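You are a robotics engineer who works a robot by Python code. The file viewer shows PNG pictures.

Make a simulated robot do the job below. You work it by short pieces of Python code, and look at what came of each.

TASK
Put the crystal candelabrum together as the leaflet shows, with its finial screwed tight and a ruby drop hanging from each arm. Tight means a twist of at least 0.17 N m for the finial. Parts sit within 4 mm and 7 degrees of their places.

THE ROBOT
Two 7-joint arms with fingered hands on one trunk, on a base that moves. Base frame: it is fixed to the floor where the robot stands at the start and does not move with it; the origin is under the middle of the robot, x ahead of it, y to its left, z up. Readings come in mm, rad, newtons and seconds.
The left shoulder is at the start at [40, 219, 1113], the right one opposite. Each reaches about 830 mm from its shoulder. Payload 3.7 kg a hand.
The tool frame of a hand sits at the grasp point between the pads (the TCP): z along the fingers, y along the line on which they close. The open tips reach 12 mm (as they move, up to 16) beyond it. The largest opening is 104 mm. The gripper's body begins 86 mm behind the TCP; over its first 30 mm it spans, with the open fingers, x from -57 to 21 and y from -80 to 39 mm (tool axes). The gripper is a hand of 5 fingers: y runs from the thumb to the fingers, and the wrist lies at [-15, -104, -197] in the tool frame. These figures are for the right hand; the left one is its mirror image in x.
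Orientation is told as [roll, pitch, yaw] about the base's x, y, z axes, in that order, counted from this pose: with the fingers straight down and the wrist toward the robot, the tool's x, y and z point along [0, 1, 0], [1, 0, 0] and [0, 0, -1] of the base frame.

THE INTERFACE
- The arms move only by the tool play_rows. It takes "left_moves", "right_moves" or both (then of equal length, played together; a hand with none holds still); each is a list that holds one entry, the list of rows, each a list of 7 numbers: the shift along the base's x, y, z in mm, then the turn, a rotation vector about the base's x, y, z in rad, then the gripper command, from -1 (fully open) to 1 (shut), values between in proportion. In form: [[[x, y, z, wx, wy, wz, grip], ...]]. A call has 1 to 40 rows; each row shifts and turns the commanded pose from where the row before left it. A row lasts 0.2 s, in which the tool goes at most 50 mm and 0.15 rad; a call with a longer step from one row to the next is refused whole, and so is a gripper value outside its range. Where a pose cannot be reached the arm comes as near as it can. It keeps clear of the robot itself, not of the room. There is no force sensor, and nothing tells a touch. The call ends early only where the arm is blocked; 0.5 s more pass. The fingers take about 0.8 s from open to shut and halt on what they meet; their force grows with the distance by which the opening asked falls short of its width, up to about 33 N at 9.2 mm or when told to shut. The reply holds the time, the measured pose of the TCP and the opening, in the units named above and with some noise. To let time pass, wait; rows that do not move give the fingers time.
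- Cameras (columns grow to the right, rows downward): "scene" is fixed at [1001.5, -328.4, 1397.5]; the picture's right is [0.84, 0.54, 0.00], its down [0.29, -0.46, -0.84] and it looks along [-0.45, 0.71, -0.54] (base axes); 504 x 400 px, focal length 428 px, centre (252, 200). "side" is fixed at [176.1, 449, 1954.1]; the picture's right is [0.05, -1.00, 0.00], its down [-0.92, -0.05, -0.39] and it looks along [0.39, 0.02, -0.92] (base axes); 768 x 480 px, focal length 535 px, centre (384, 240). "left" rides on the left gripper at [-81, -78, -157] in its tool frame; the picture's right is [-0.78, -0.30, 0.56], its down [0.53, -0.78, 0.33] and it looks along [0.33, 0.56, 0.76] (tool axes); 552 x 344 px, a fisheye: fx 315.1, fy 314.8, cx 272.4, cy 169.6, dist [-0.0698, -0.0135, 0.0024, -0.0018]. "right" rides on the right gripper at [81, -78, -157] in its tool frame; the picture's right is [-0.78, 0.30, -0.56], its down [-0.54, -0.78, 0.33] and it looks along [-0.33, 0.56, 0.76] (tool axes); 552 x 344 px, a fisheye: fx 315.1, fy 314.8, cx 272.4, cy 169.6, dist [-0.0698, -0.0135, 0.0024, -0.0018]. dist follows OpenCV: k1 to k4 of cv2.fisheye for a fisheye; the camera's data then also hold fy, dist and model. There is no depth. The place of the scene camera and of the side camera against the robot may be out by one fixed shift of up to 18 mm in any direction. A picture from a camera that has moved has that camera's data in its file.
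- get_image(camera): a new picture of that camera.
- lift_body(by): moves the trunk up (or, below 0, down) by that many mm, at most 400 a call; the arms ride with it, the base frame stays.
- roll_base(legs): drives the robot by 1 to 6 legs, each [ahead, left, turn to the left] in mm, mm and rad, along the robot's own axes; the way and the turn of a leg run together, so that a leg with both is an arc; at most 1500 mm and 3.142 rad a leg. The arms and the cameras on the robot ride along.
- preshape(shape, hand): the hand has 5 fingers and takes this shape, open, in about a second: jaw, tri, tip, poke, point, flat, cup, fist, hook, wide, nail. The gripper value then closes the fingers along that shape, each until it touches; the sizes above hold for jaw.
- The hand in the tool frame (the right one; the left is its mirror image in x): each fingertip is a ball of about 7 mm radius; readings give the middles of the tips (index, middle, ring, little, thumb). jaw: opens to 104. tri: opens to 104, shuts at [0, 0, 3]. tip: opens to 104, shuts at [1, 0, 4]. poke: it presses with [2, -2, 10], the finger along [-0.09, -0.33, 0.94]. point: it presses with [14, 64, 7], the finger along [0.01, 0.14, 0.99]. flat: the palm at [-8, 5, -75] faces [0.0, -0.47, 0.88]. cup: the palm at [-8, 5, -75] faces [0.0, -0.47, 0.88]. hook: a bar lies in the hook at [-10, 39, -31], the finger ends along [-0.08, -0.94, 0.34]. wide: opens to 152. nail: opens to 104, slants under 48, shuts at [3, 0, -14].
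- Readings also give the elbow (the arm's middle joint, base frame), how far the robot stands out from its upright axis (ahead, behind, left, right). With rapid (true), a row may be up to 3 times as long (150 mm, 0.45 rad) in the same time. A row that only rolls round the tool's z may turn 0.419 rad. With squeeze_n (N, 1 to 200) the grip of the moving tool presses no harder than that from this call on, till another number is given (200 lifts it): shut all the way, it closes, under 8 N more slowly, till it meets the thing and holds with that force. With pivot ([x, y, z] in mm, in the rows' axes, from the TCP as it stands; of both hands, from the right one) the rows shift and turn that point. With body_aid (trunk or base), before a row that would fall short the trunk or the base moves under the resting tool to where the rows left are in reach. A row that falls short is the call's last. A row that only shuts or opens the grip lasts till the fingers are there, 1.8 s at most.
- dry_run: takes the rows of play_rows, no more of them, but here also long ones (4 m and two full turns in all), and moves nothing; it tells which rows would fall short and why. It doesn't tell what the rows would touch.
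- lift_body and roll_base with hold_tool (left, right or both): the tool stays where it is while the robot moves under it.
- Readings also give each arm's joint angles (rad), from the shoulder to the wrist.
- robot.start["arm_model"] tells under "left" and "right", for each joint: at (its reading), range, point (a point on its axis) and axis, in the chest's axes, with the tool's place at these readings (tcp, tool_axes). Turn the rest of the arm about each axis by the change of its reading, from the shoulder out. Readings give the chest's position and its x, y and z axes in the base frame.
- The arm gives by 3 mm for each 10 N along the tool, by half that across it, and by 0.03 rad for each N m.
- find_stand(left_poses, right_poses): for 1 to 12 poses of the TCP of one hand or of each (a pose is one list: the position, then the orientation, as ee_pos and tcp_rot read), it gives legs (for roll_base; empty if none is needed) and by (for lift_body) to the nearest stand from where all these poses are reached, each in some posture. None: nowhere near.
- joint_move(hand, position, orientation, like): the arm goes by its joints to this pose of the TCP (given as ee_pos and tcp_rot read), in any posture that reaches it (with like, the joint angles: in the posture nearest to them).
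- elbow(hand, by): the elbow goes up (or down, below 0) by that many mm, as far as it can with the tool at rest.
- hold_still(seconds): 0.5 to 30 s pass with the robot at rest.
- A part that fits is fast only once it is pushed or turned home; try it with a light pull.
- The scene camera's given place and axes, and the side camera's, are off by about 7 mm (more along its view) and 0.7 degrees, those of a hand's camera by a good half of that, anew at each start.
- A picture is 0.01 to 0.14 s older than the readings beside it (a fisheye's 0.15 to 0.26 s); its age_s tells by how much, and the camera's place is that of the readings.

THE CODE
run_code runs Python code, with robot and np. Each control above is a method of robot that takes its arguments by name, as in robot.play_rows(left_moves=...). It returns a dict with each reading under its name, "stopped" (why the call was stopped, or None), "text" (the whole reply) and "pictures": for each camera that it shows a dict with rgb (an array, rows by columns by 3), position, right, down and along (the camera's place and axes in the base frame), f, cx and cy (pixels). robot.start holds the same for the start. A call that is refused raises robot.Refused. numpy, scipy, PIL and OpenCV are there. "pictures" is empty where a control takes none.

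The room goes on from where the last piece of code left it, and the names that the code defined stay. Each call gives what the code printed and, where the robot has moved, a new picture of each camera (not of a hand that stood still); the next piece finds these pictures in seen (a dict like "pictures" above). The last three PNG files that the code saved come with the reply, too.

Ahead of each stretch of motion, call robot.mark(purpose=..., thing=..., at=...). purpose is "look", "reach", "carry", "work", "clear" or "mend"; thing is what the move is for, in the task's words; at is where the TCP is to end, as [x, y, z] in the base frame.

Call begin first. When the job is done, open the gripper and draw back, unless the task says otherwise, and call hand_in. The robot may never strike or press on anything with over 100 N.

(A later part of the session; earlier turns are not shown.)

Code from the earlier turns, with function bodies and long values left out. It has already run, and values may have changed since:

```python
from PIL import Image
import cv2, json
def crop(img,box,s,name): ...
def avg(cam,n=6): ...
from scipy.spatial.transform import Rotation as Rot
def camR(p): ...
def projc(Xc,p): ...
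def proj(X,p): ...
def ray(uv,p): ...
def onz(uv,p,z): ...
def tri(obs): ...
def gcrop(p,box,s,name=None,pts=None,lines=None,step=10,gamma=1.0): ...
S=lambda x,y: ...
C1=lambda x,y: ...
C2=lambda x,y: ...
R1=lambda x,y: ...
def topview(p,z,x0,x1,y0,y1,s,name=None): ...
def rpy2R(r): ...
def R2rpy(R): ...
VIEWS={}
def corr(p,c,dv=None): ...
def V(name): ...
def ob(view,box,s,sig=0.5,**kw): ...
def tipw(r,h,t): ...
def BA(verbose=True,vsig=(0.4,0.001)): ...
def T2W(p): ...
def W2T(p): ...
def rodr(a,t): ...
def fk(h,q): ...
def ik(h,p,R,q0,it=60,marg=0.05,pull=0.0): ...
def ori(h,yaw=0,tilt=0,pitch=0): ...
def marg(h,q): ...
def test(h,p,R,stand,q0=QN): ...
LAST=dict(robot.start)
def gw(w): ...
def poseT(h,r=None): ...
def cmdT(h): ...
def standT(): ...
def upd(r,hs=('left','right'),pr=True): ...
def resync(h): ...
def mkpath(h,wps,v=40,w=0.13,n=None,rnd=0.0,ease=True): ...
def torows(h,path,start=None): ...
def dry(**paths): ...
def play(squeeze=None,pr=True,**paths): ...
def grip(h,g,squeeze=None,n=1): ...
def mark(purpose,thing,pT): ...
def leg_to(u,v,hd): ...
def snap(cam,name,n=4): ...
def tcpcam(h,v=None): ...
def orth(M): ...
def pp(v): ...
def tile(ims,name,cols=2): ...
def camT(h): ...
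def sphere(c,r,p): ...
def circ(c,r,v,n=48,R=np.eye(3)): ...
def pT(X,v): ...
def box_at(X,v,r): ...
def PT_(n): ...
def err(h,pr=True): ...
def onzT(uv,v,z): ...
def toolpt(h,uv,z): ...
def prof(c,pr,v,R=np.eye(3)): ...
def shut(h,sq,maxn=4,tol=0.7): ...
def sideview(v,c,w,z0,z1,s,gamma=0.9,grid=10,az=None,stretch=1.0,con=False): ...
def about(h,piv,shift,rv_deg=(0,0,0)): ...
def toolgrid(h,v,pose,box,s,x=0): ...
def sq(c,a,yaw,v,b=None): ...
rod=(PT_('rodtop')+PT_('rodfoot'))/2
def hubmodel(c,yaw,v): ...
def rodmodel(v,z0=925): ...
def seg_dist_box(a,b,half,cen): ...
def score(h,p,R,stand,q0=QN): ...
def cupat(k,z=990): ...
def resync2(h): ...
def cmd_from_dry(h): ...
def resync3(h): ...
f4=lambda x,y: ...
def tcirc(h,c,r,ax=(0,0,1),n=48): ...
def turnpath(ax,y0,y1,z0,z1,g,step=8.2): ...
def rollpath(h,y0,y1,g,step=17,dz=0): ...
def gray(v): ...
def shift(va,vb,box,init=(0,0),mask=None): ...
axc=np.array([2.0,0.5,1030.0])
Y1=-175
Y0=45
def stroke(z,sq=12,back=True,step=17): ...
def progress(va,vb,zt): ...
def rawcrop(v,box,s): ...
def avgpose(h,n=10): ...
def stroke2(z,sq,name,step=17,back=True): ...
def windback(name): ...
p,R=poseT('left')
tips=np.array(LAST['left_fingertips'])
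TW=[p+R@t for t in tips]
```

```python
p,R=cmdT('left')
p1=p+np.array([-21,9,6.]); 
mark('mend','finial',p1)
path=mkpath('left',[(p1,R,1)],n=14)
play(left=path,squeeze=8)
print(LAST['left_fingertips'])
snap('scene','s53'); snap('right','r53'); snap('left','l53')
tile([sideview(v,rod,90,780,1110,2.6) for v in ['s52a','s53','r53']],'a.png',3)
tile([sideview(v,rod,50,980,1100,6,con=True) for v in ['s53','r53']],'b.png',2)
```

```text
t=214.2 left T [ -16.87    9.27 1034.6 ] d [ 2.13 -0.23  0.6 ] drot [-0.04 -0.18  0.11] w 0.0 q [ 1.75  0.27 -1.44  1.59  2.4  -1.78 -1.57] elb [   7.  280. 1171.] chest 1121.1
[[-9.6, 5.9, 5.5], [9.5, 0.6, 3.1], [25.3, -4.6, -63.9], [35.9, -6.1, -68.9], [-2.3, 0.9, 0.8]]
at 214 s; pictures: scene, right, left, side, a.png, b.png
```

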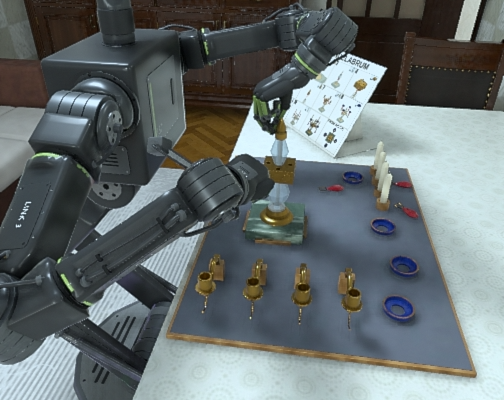

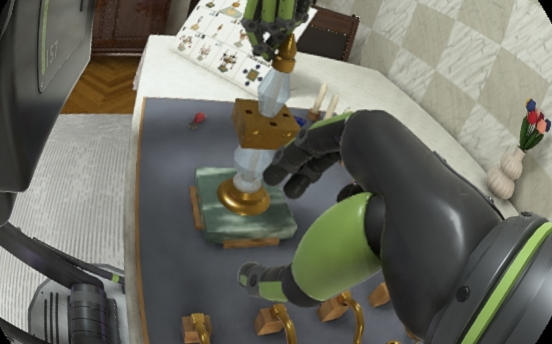

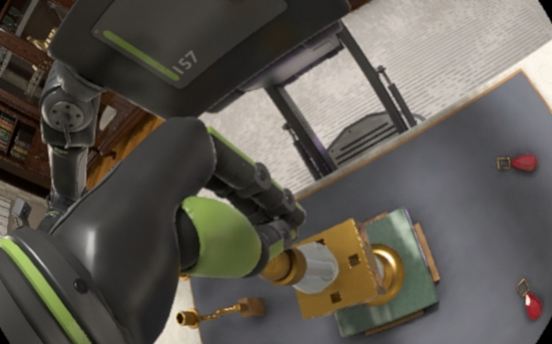

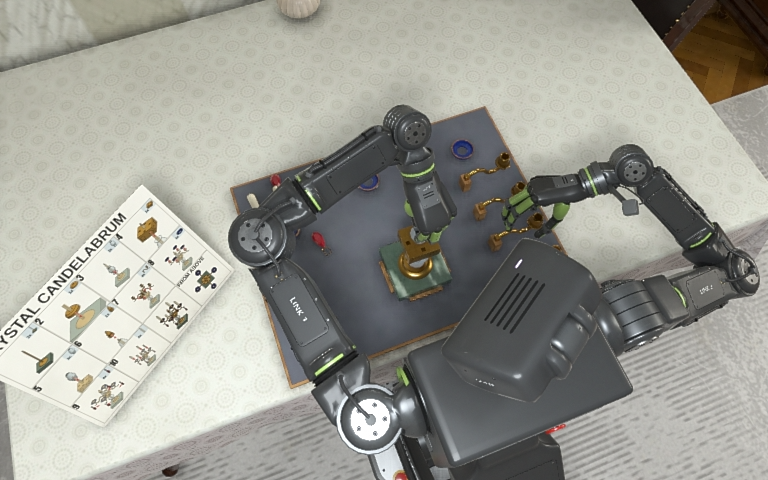

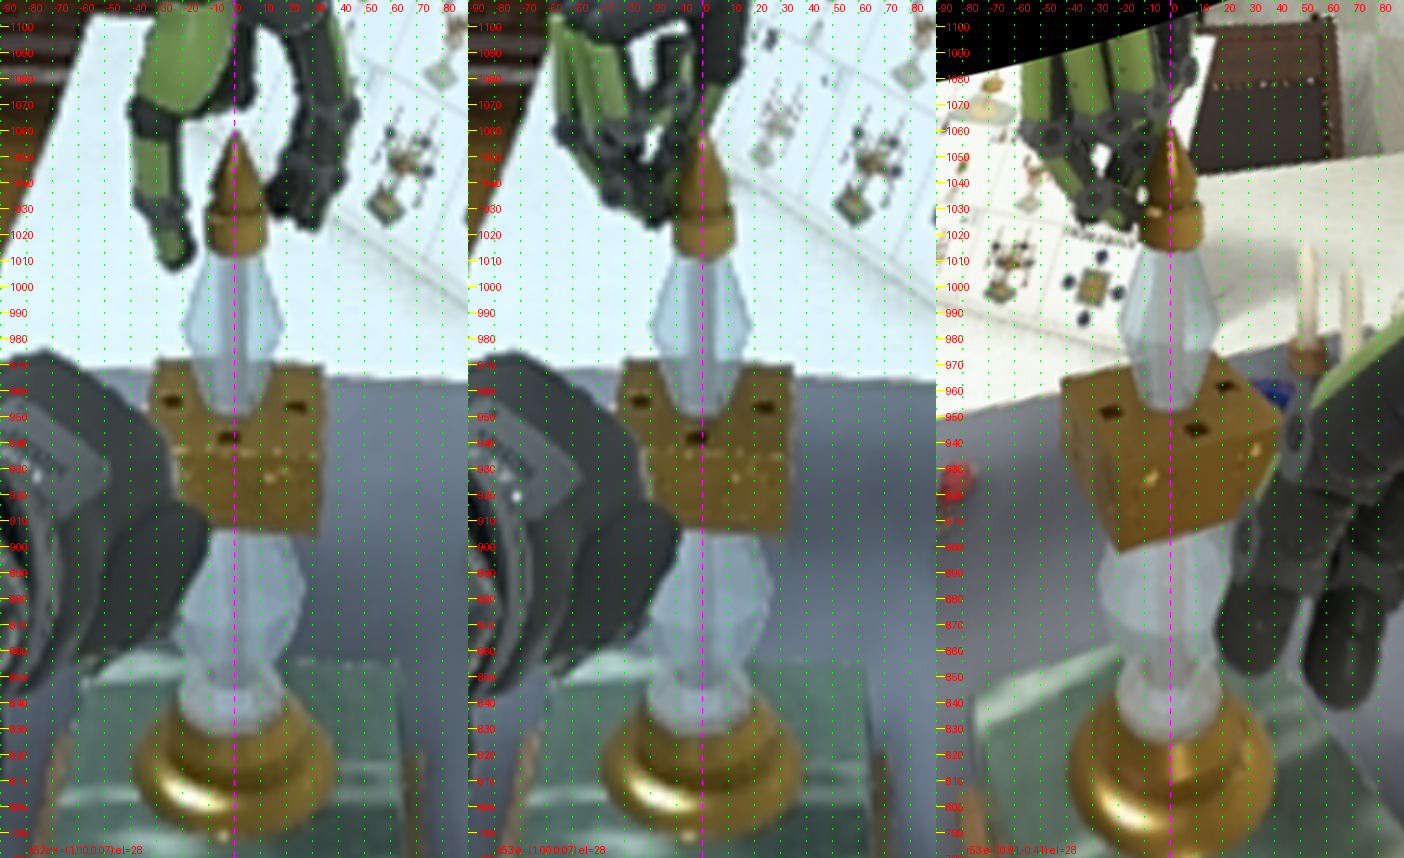

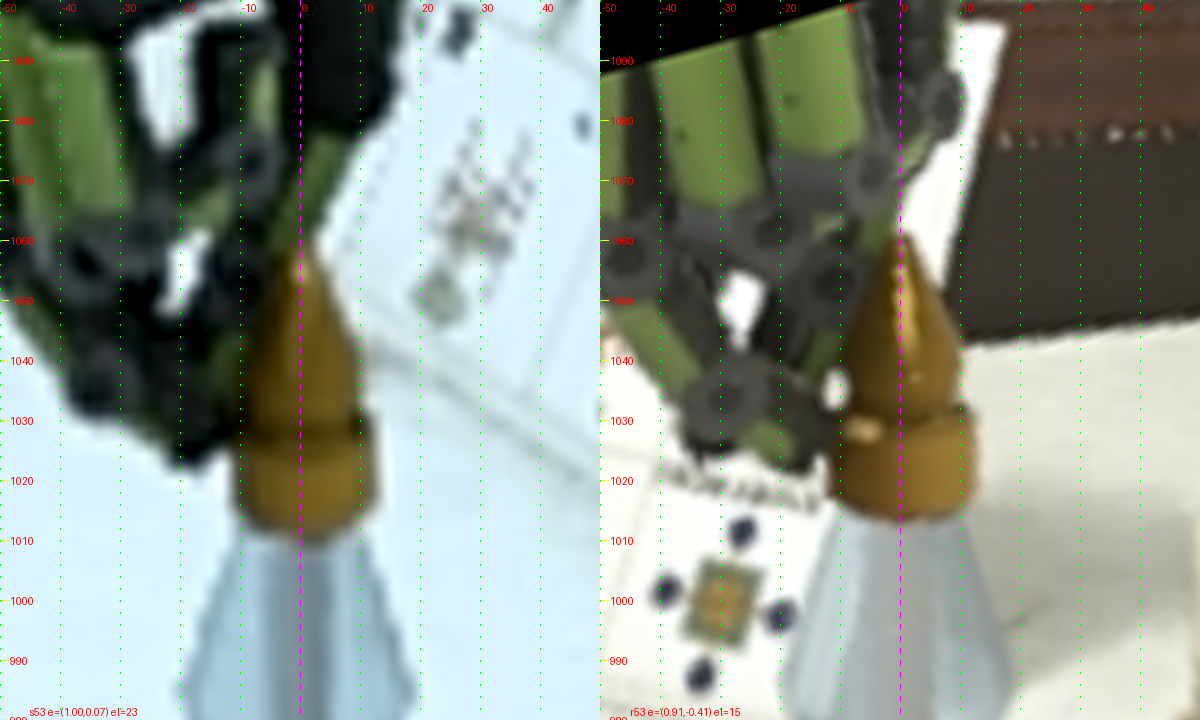

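```python
tile([rawcrop(v,(270,28,302,84),12) for v in ['r50c','r51a','r51b','r53']],'a.png',4)
tile([rawcrop(v,(226,92,306,152),6) for v in ['r50c','r51b','r53']],'b.png',3)
tile([rawcrop(v,(270,112,294,146),18) for v in ['scene48','s50c','s52a','s53']],'c.png',4)
```

```text
at 214 s; pictures: a.png, b.png, c.png
```

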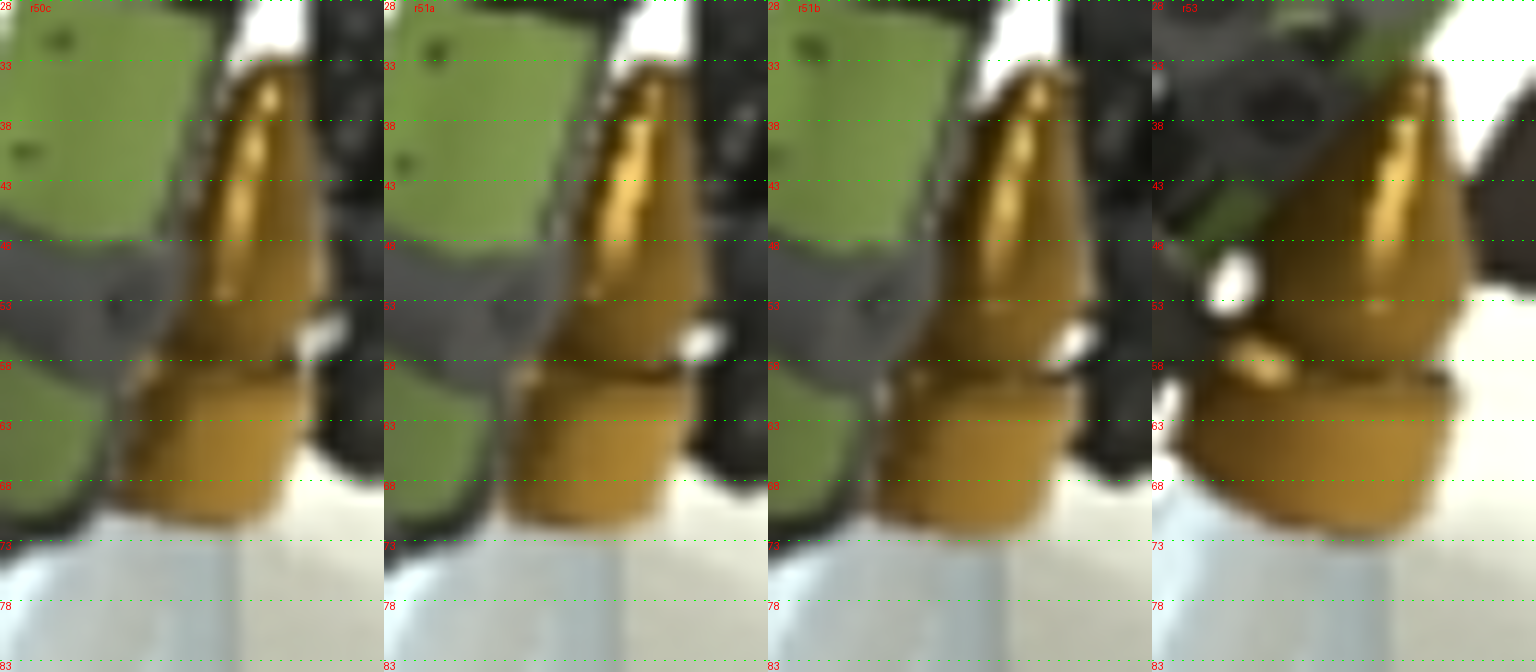

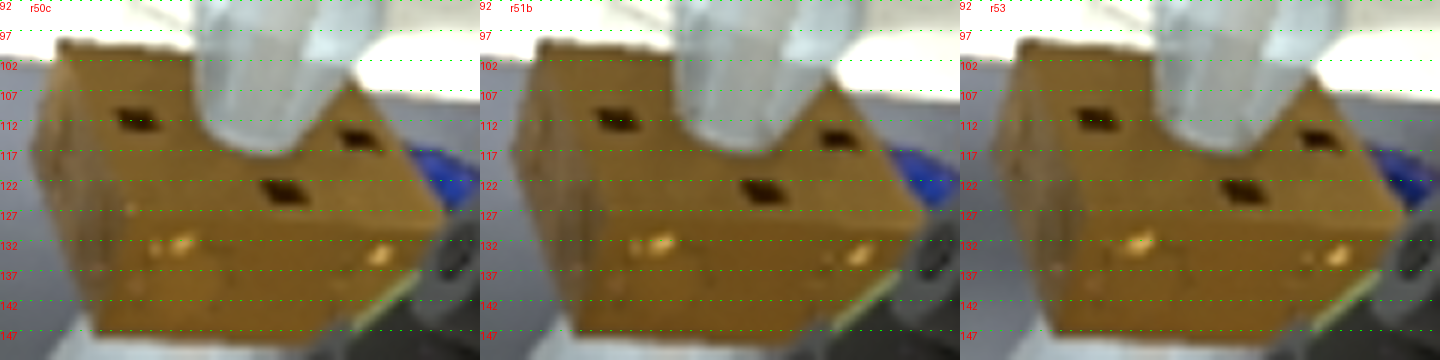

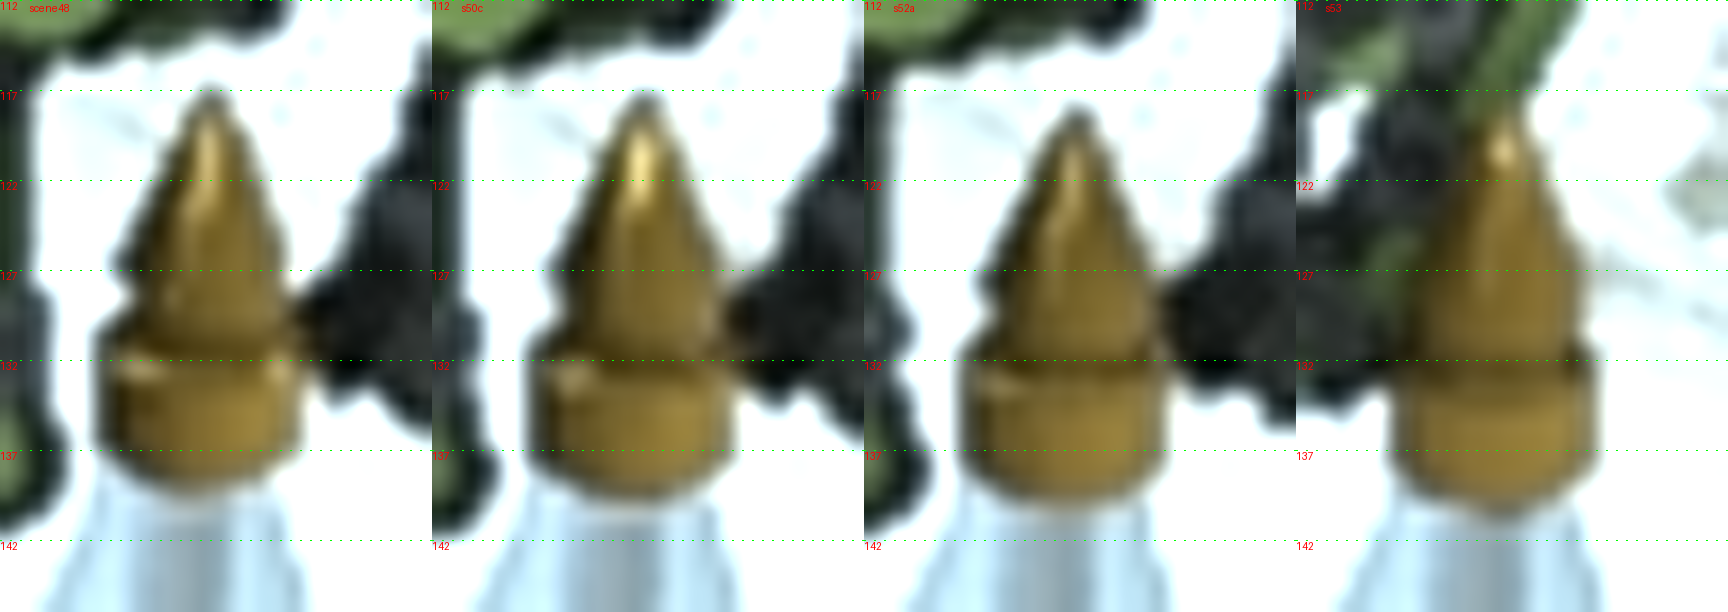

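```python
p,R=cmdT('left'); axc=(2.4,0.5)
pg=np.array([axc[0],axc[1],1027.0]); mark('mend','finial',pg)
path=mkpath('left',[(p+[-1,1,44],R,1),([axc[0]-3,axc[1]+1,1083],ori('left',-165),gw(42)),([axc[0],axc[1],1068],ori('left',-155),gw(42)),(pg,ori('left',-140),gw(42))],v=16,rnd=0.4)
print(len(path)); play(left=path)
play(left=rollpath('left',-140,-30,gw(42),20))
snap('scene','s54'); snap('right','r54'); snap('left','l54')
def readn(h,n=3):
    out=[]
    for i in range(n):
        r=robot.hold_still(seconds=0.5); upd(r,(h,),False)
        p,R=poseT(h); pc,Rc=cmdT(h); t=np.array(LAST[h+'_fingertips'])
        out.append(np.r_[p-pc,np.degrees(Rot.from_matrix(R@Rc.T).as_rotvec()),t[0],t[1],t[4],LAST[h+'_grip_width']])
    return np.array(out)
tile([sideview(v,rod,40,990,1090,6,con=True) for v in ['s54','r54','l54']],'b.png',3)
print(LAST['left_fingertips'])
```

```text
11
t=217.4 left T [   2.95    1.4  1026.9 ] d [ 0.55  0.9  -0.1 ] drot [0.01 0.08 0.01] w 42.2 q [ 1.78  0.43 -1.5   1.68  2.37 -1.45 -1.16] elb [  -9.  330. 1172.] chest 1118.1
t=219.2 left T [   0.95    1.11 1027.2 ] d [-1.45  0.61  0.2 ] drot [-0.21 -0.01  0.07] w 42.2 q [ 2.46  0.45 -2.    2.31  1.5  -0.87  1.42] elb [-109.  336. 1336.] chest 1119.7
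[[-7.9, 28.2, 3.7], [8.9, 27.0, 4.1], [24.1, -6.9, -55.2], [36.1, -8.5, -62.0], [0.5, -29.5, 3.0]]
at 219 s; pictures: scene, left, side, b.png
```

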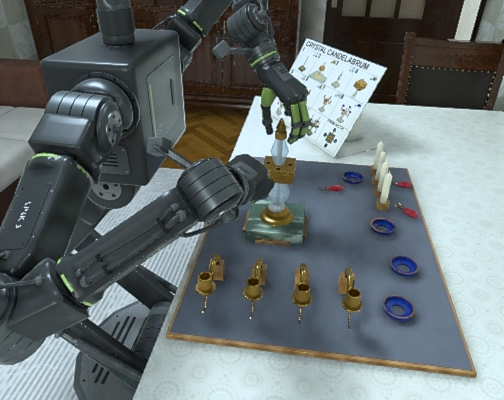

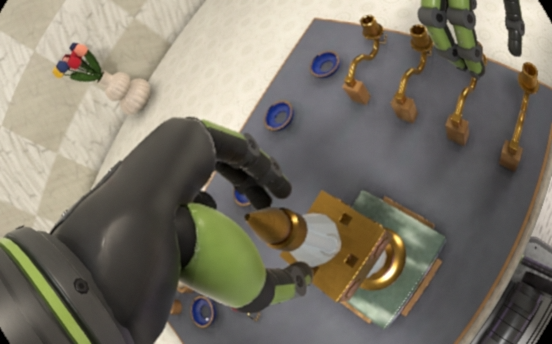

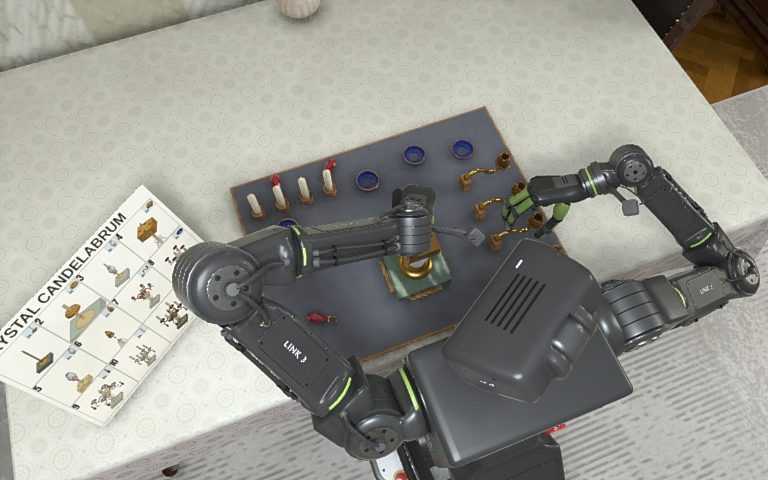

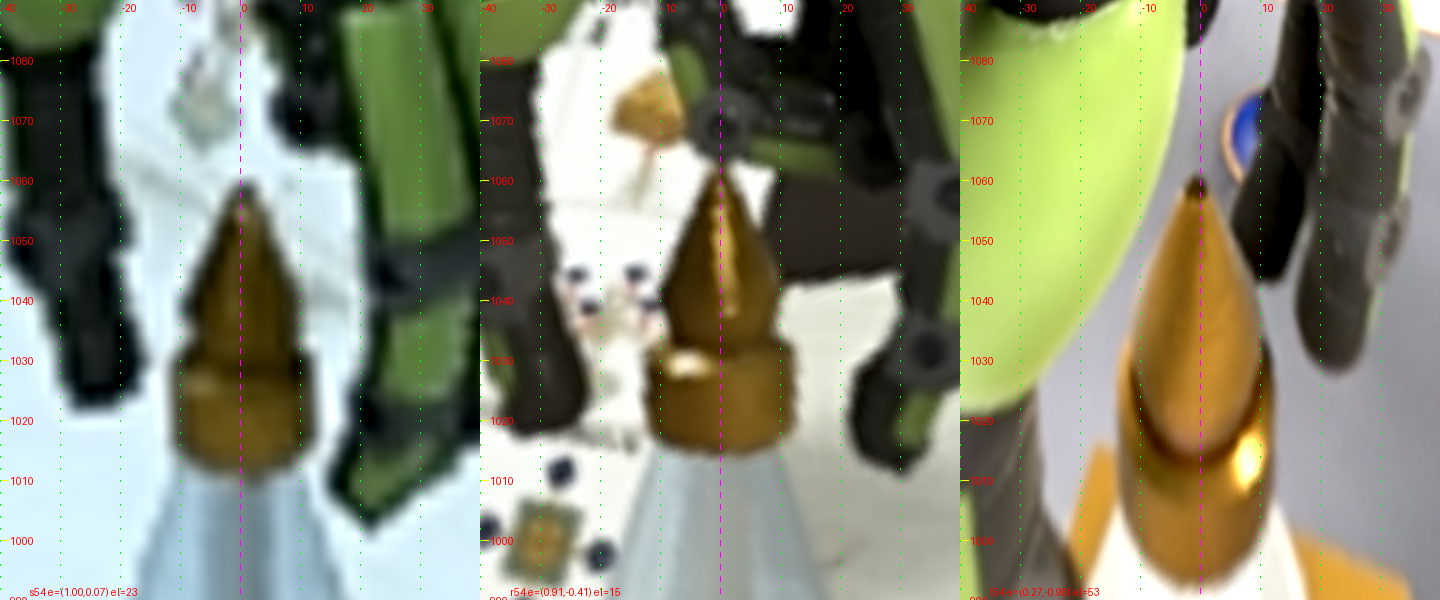

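```python
np.set_printoptions(linewidth=220,precision=2,suppress=True)
mark('work','finial',pg)
play(left=[(pg,ori('left',-30),1)]*2,squeeze=26,pr=False)
B0=readn('left',4); print('base',B0.mean(0)); print('sd',B0.std(0))
YAW=-30; TW_LOG=[]
def twist(d,n=3):
    global YAW
    YAW-=d; play(left=[(pg,ori('left',YAW),1)],pr=False); A=readn('left',n).mean(0); D=A-B0.mean(0); TW_LOG.append((YAW,A))
    print(YAW,'dp',D[:3],'drot',D[3:6],'tips',D[6:9],D[9:12],D[12:15],'w',A[15].round(1)); return D
for i in range(2):
    D=twist(7)
    if abs(D[12])>2.2 or D[5]>0.5: break
snap('scene','s55'); snap('right','r55'); snap('left','l55')
tile([sideview(v,rod,40,990,1090,6,con=True) for v in ['s55','r55','l55']],'b.png',3)
```

```text
base [  1.45   1.31   0.52  -0.26   0.02   0.03  -8.7   13.5    3.93  10.22  11.47   3.55   1.   -17.7    1.8   14.55]
sd [0.18 0.23 0.08 0.05 0.03 0.02 0.35 0.17 0.04 1.06 1.15 0.43 0.2  0.6  0.1  0.21]
-37 dp [-1.14  0.36  0.27] drot [0.51 0.03 0.43] tips [0.27 0.77 1.34] [-1.29 -0.81 -0.18] [-1.43  0.57  0.7 ] w 13.1
-44 dp [0.09 0.23 2.21] drot [ 0.15 -0.15  0.5 ] tips [-0.    1.37  0.87] [-1.92 -1.57 -0.45] [-0.8  0.6  0.5] w 13.3
at 228 s; pictures: scene, left, side, b.png
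```

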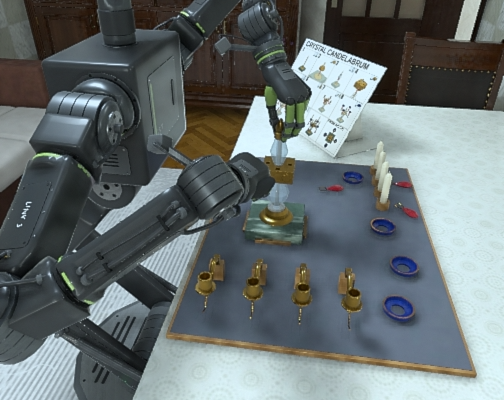

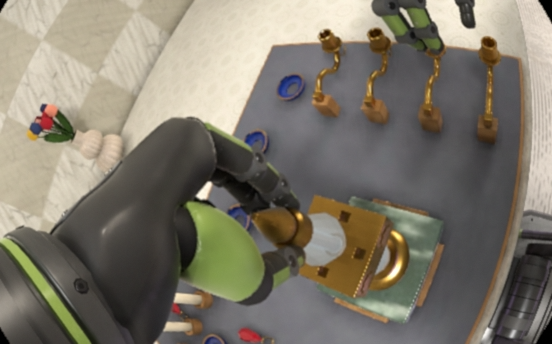

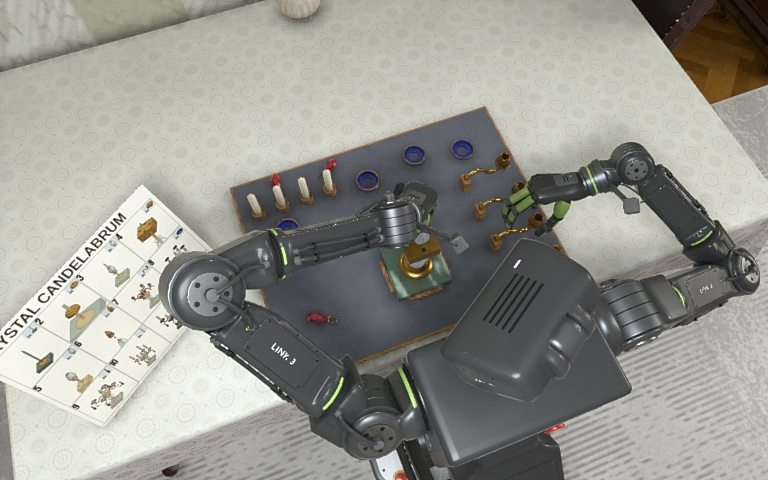

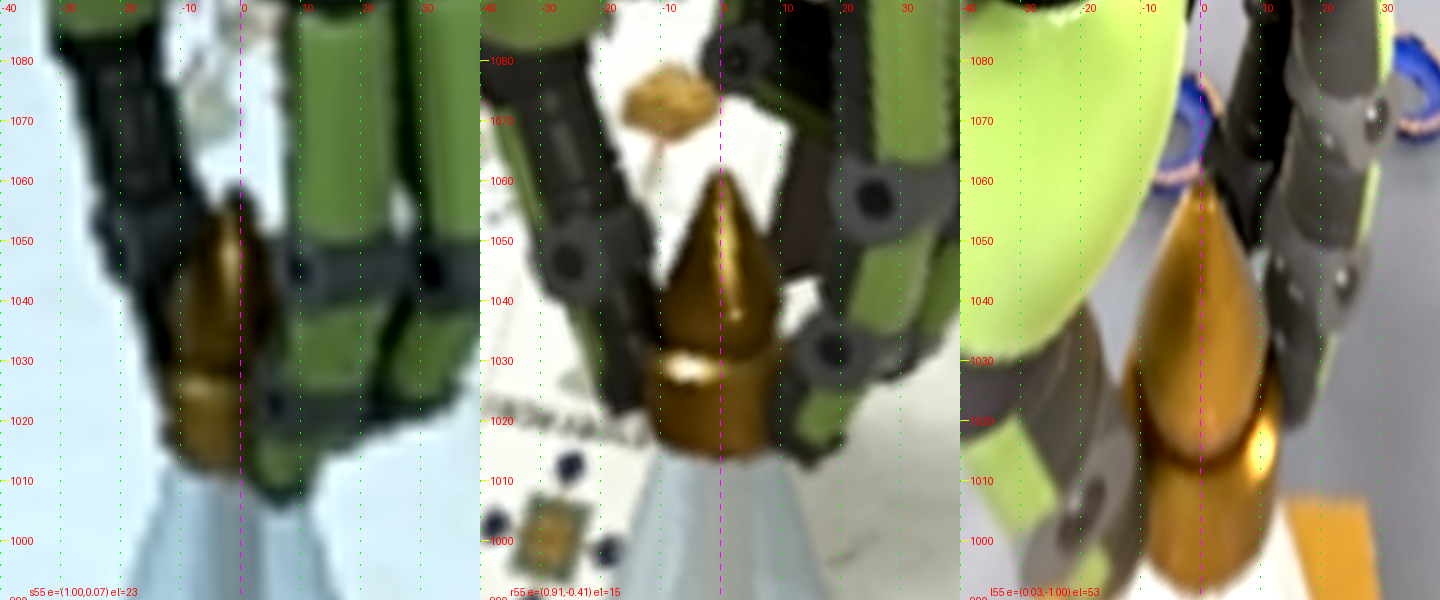

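```python
tile([rawcrop(v,(270,28,302,84),12) for v in ['r53','r54','r55']],'a.png',3)
tile([rawcrop(v,(186,92,306,256),4) for v in ['r53','r54','r55']],'b.png',3)
def flow(v0,v1,box):
    x0,y0,x1,y1=box; a=cv2.cvtColor(np.asarray(VIEWS[v0][1]['rgb'],np.float32),cv2.COLOR_RGB2GRAY)[y0:y1,x0:x1]; b=cv2.cvtColor(np.asarray(VIEWS[v1][1]['rgb'],np.float32),cv2.COLOR_RGB2GRAY)[y0:y1,x0:x1]
    W=np.eye(2,3,dtype=np.float32)
    try: cc,W=cv2.findTransformECC(a,b,W,cv2.MOTION_TRANSLATION,(3,100,1e-6),None,1)
    except Exception as e: return None
    return W[:,2].round(2),round(cc,3)
for a,b in [('r53','r54'),('r54','r55'),('r51b','r55')]: print(a,b,'hub',flow(a,b,(232,98,296,148)),'marble',flow(a,b,(190,200,260,250)),'finial',flow(a,b,(284,30,298,52)))
for a,b in [('s53','s54'),('s54','s55'),('s52a','s55')]: print(a,b,'hub',flow(a,b,(276,155,300,185)),'marble',flow(a,b,(250,215,310,246)))
for y,A in TW_LOG: print(y,A)
```

```text
r53 r54 hub (array([ 0.5 , -0.54], dtype=float32), 0.956) marble (array([ 0.28, -0.53], dtype=float32), 0.982) finial None
r54 r55 hub (array([-1.38,  0.7 ], dtype=float32), 0.958) marble (array([-1.3 ,  0.97], dtype=float32), 0.978) finial (array([-1.48,  0.71], dtype=float32), 0.788)
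r51b r55 hub (array([-0.93,  0.05], dtype=float32), 0.966) marble (array([-0.99,  0.5 ], dtype=float32), 0.974) finial None
s53 s54 hub (array([-0.07, -0.01], dtype=float32), 0.984) marble (array([-0.01,  0.01], dtype=float32), 0.996)
s54 s55 hub (array([-0.49, -0.04], dtype=float32), 0.988) marble (array([-0.44, -0.04], dtype=float32), 0.98)
s52a s55 hub (array([-0.47,  0.  ], dtype=float32), 0.936) marble (array([-0.52, -0.01], dtype=float32), 0.99)
-37 [  0.31   1.67   0.8    0.25   0.05   0.46  -8.43  14.27   5.27   8.93  10.67   3.37  -0.43 -17.13   2.5   13.13]
-44 [  1.54   1.54   2.73  -0.1   -0.14   0.53  -8.7   14.87   4.8    8.3    9.9    3.1    0.2  -17.1    2.3   13.27]
at 228 s; pictures: a.png, b.png
```

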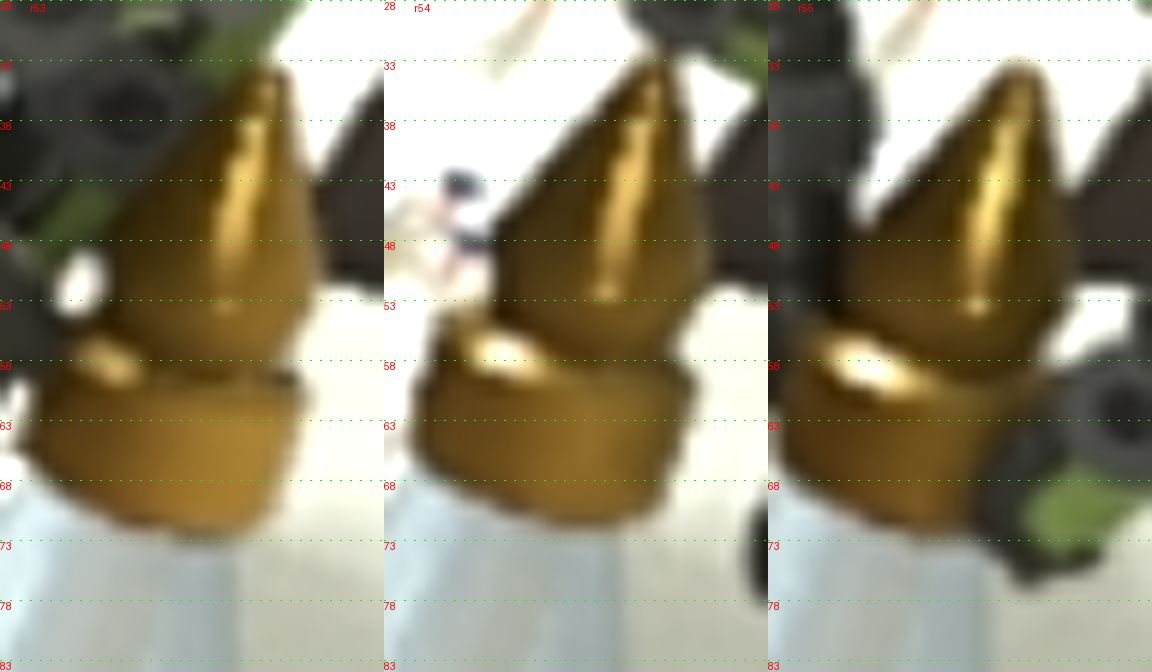

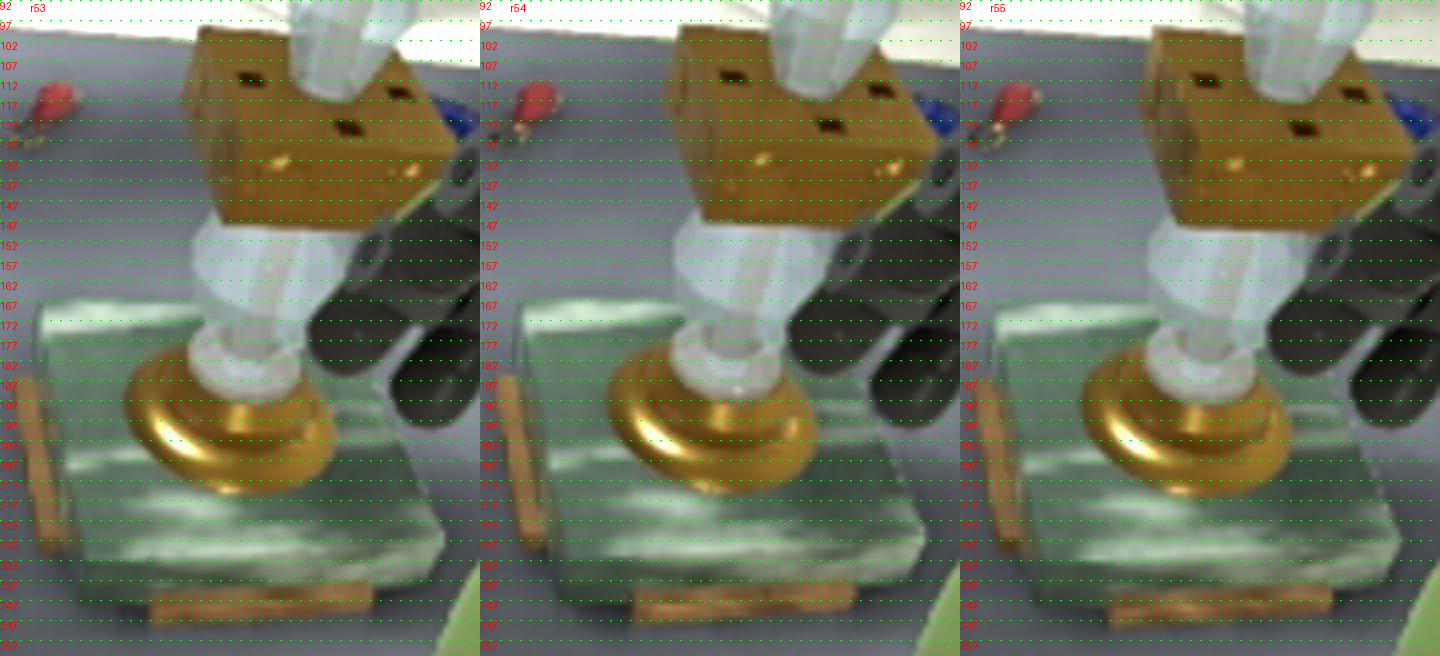

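```python
pg=pg+[-1.3,-0.9,0.5]
D=twist(7)
snap('scene','s56'); snap('right','r56'); snap('left','l56')
for a,b in [('s55','s56')]: print(a,b,'hub',flow(a,b,(276,155,300,185)),'marble',flow(a,b,(250,215,310,246)))
tile([rawcrop(v,(270,28,302,84),12) for v in ['r54','r55','r56']],'a.png',3)
tile([rawcrop(v,(240,190,320,270),7) for v in ['l55','l56']],'b.png',2)
```

```text
-51 dp [2.26 1.1  0.81] drot [ 0.08 -0.26  0.42] tips [1.47 1.8  1.54] [ 0.08 -1.67 -0.55] [-1.3  0.9  0.1] w 12.9
s55 s56 hub (array([-0.02, -0.01], dtype=float32), 0.997) marble (array([-0.,  0.], dtype=float32), 0.996)
at 230 s; pictures: scene, left, side, a.png, b.png
```

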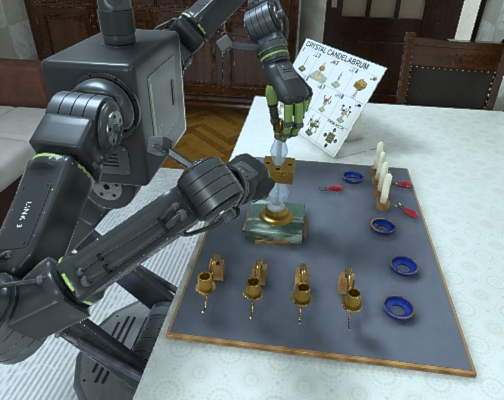

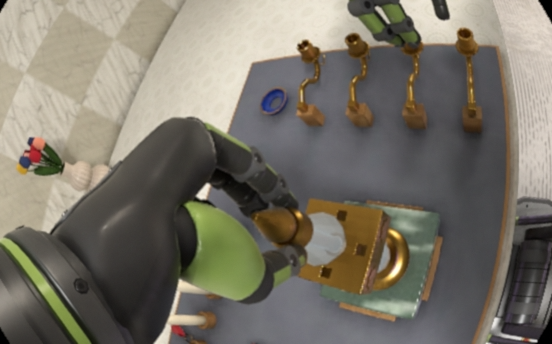

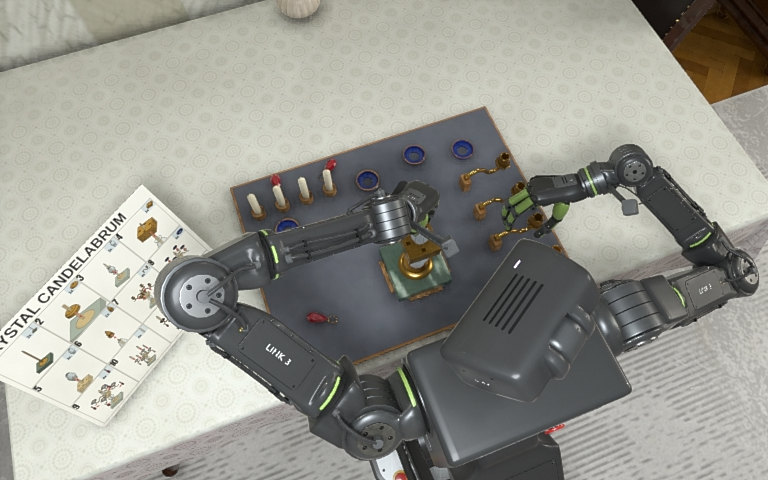

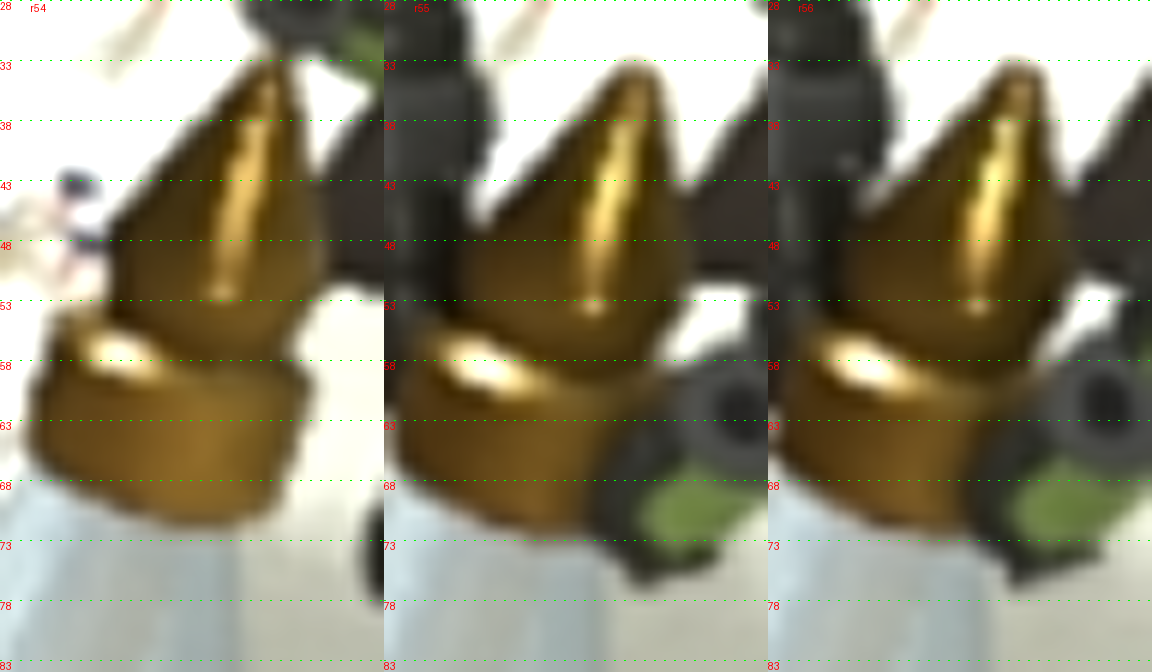

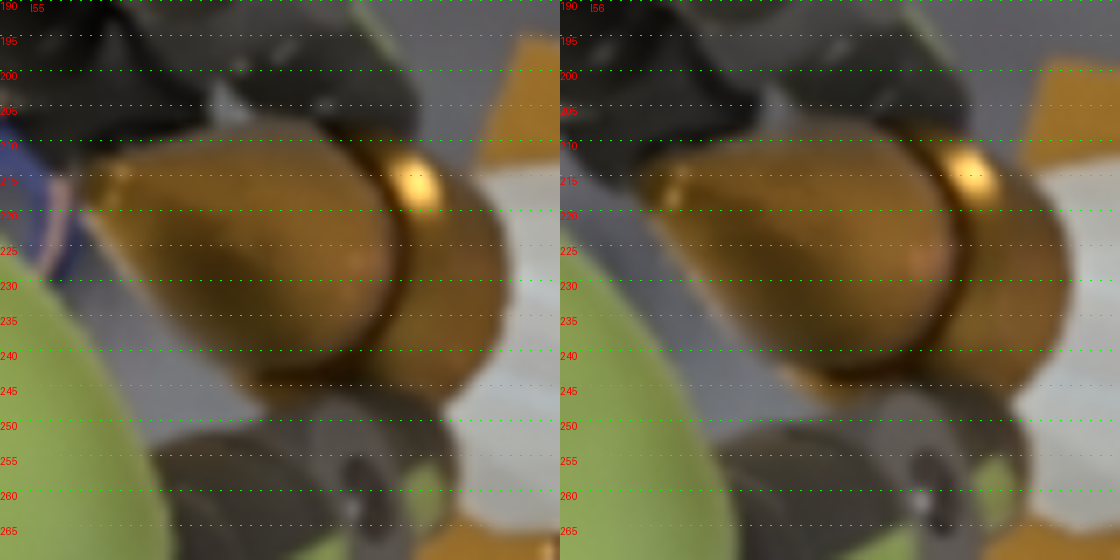

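```python
pg=pg+[0.8,0.6,0]
D=twist(7,4)
def lag(A):
    b=B0.mean(0); out=[]
    for k in (6,9,12):
        t=b[k:k+2]/np.linalg.norm(b[k:k+2]); out.append(float((A[k:k+2]-b[k:k+2])@np.array([t[1],-t[0]])))
    return np.round(out,2),round(np.mean(out),2)
for y,A in TW_LOG: print(y,lag(A),A[:6])
snap('scene','s57'); snap('right','r57'); snap('left','l57')
for a,b in [('s56','s57')]: print(a,b,'hub',flow(a,b,(276,155,300,185)),'marble',flow(a,b,(250,215,310,246)))
tile([rawcrop(v,(270,28,302,84),12) for v in ['r55','r56','r57']],'a.png',3)
tile([rawcrop(v,(240,190,320,270),7) for v in ['l56','l57']],'b.png',2)
```

```text
-58 dp [ 2.13 -2.51  4.05] drot [-0.1  -0.26  0.1 ] tips [ 1.72 -4.68 -0.73] [-0.42 -2.12 -0.2 ] [ 2.67 10.58 -2.95] w 8.4
-37 (array([ 0.64, -0.43,  1.4 ]), np.float64(0.54)) [0.31 1.67 0.8  0.25 0.05 0.46]
-44 (array([ 0.74, -0.39,  0.76]), np.float64(0.37)) [ 1.54  1.54  2.73 -0.1  -0.14  0.53]
-51 (array([2.21, 1.17, 1.25]), np.float64(1.54)) [ 3.71  2.41  1.33 -0.17 -0.24  0.45]
-58 (array([-1.08,  1.1 , -3.27]), np.float64(-1.08)) [ 3.58 -1.2   4.58 -0.36 -0.24  0.13]
s56 s57 hub None marble (array([ 0.07, -1.89], dtype=float32), 0.911)
at 233 s; pictures: scene, left, side, a.png, b.png
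```

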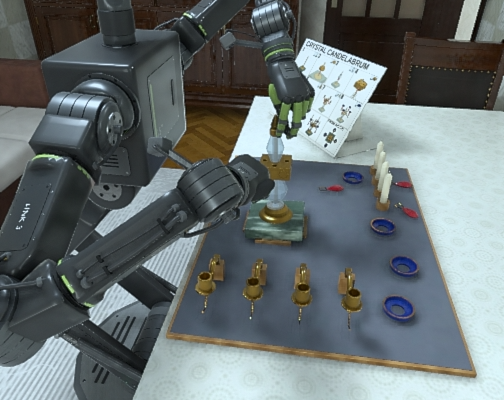

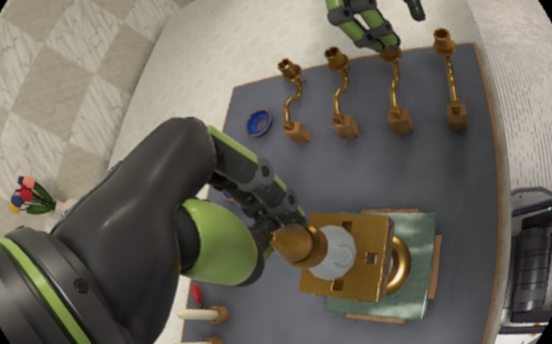

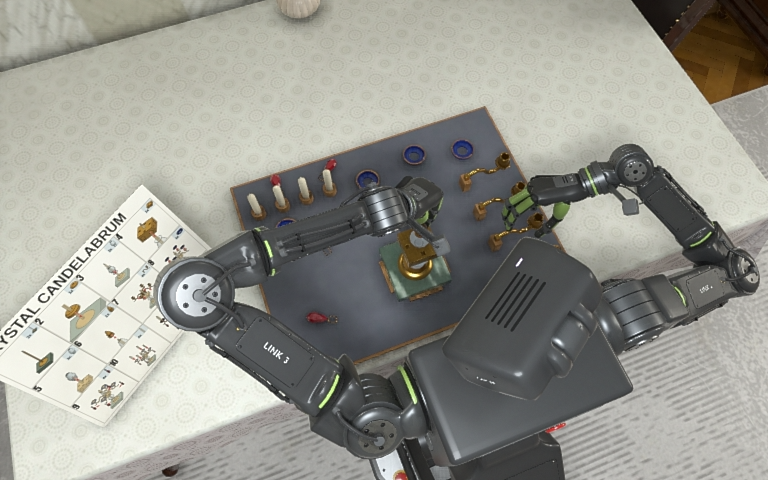

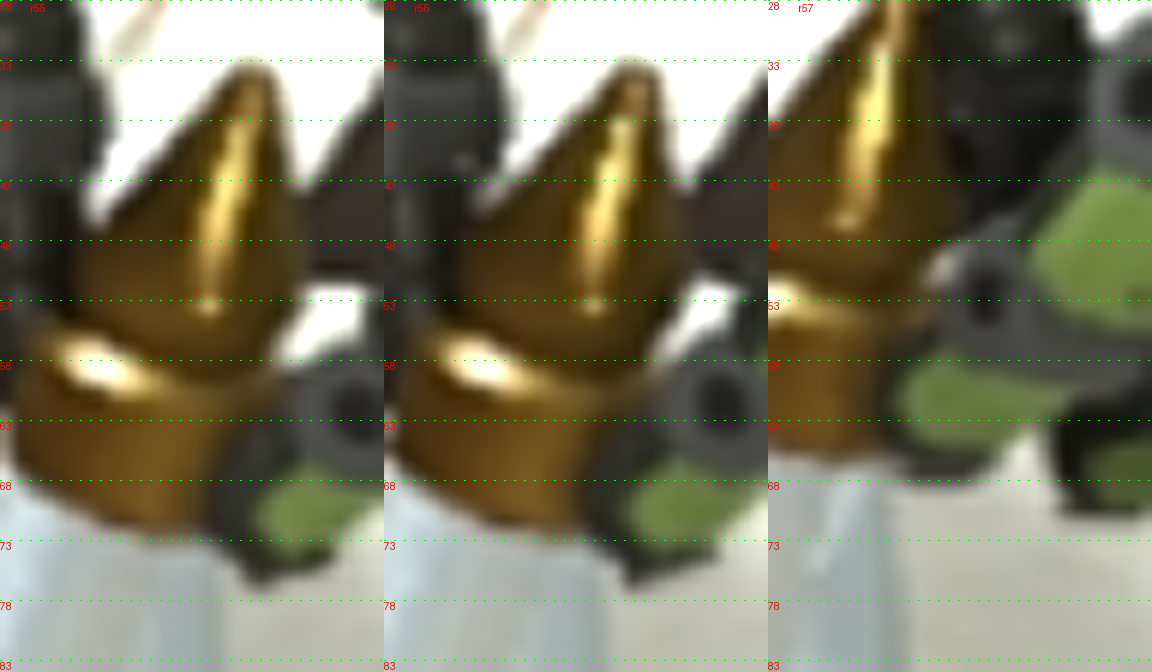

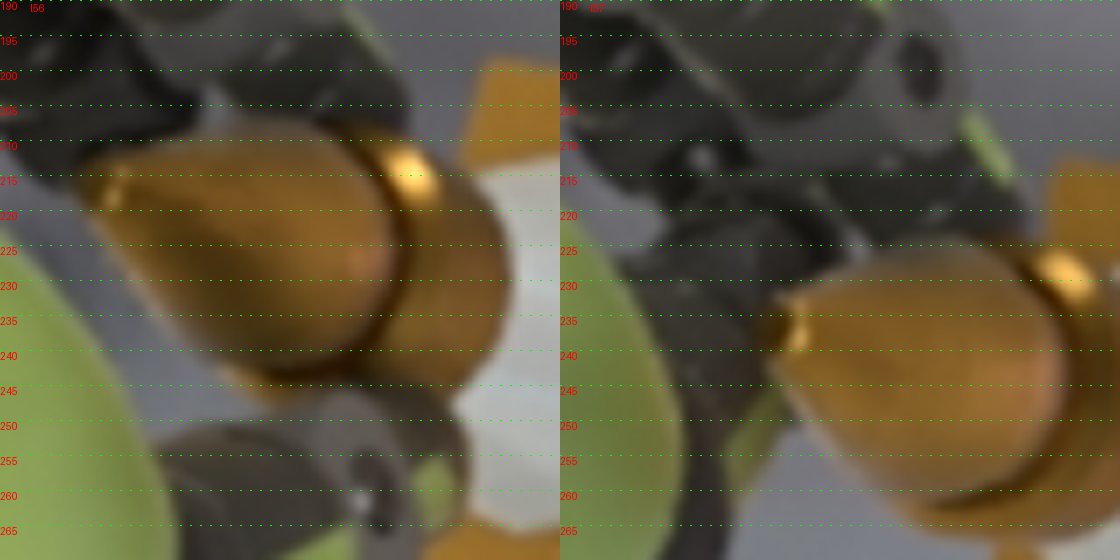

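```python
p,R=poseT('left'); tips=np.array(LAST['left_fingertips']); TW=[p+R@t for t in tips]; print(p,np.round(TW,1),tips)
tile([sideview(v,rod,45,985,1090,5,con=True) for v in ['s57','r57','l57']],'b.png',3)
tile([sideview(v,rod,90,780,1110,2.6) for v in ['s56','s57','r57']],'a.png',3)
```

```text
[   7.09   -4.46 1033.3 ] [[  -0.3   -9.1 1031.5]
 [  19.2   -7.1 1028.7]
 [  25.7   13.  1099.6]
 [  35.7   20.9 1102.7]
 [  14.9   -5.6 1036.7]] [[ -8.7   0.    1.8]
 [  8.9   8.6   4.7]
 [ 24.9  -4.  -66.4]
 [ 37.5  -5.4 -69.6]
 [  6.    5.1  -3.3]]
at 233 s; pictures: b.png, a.png
```

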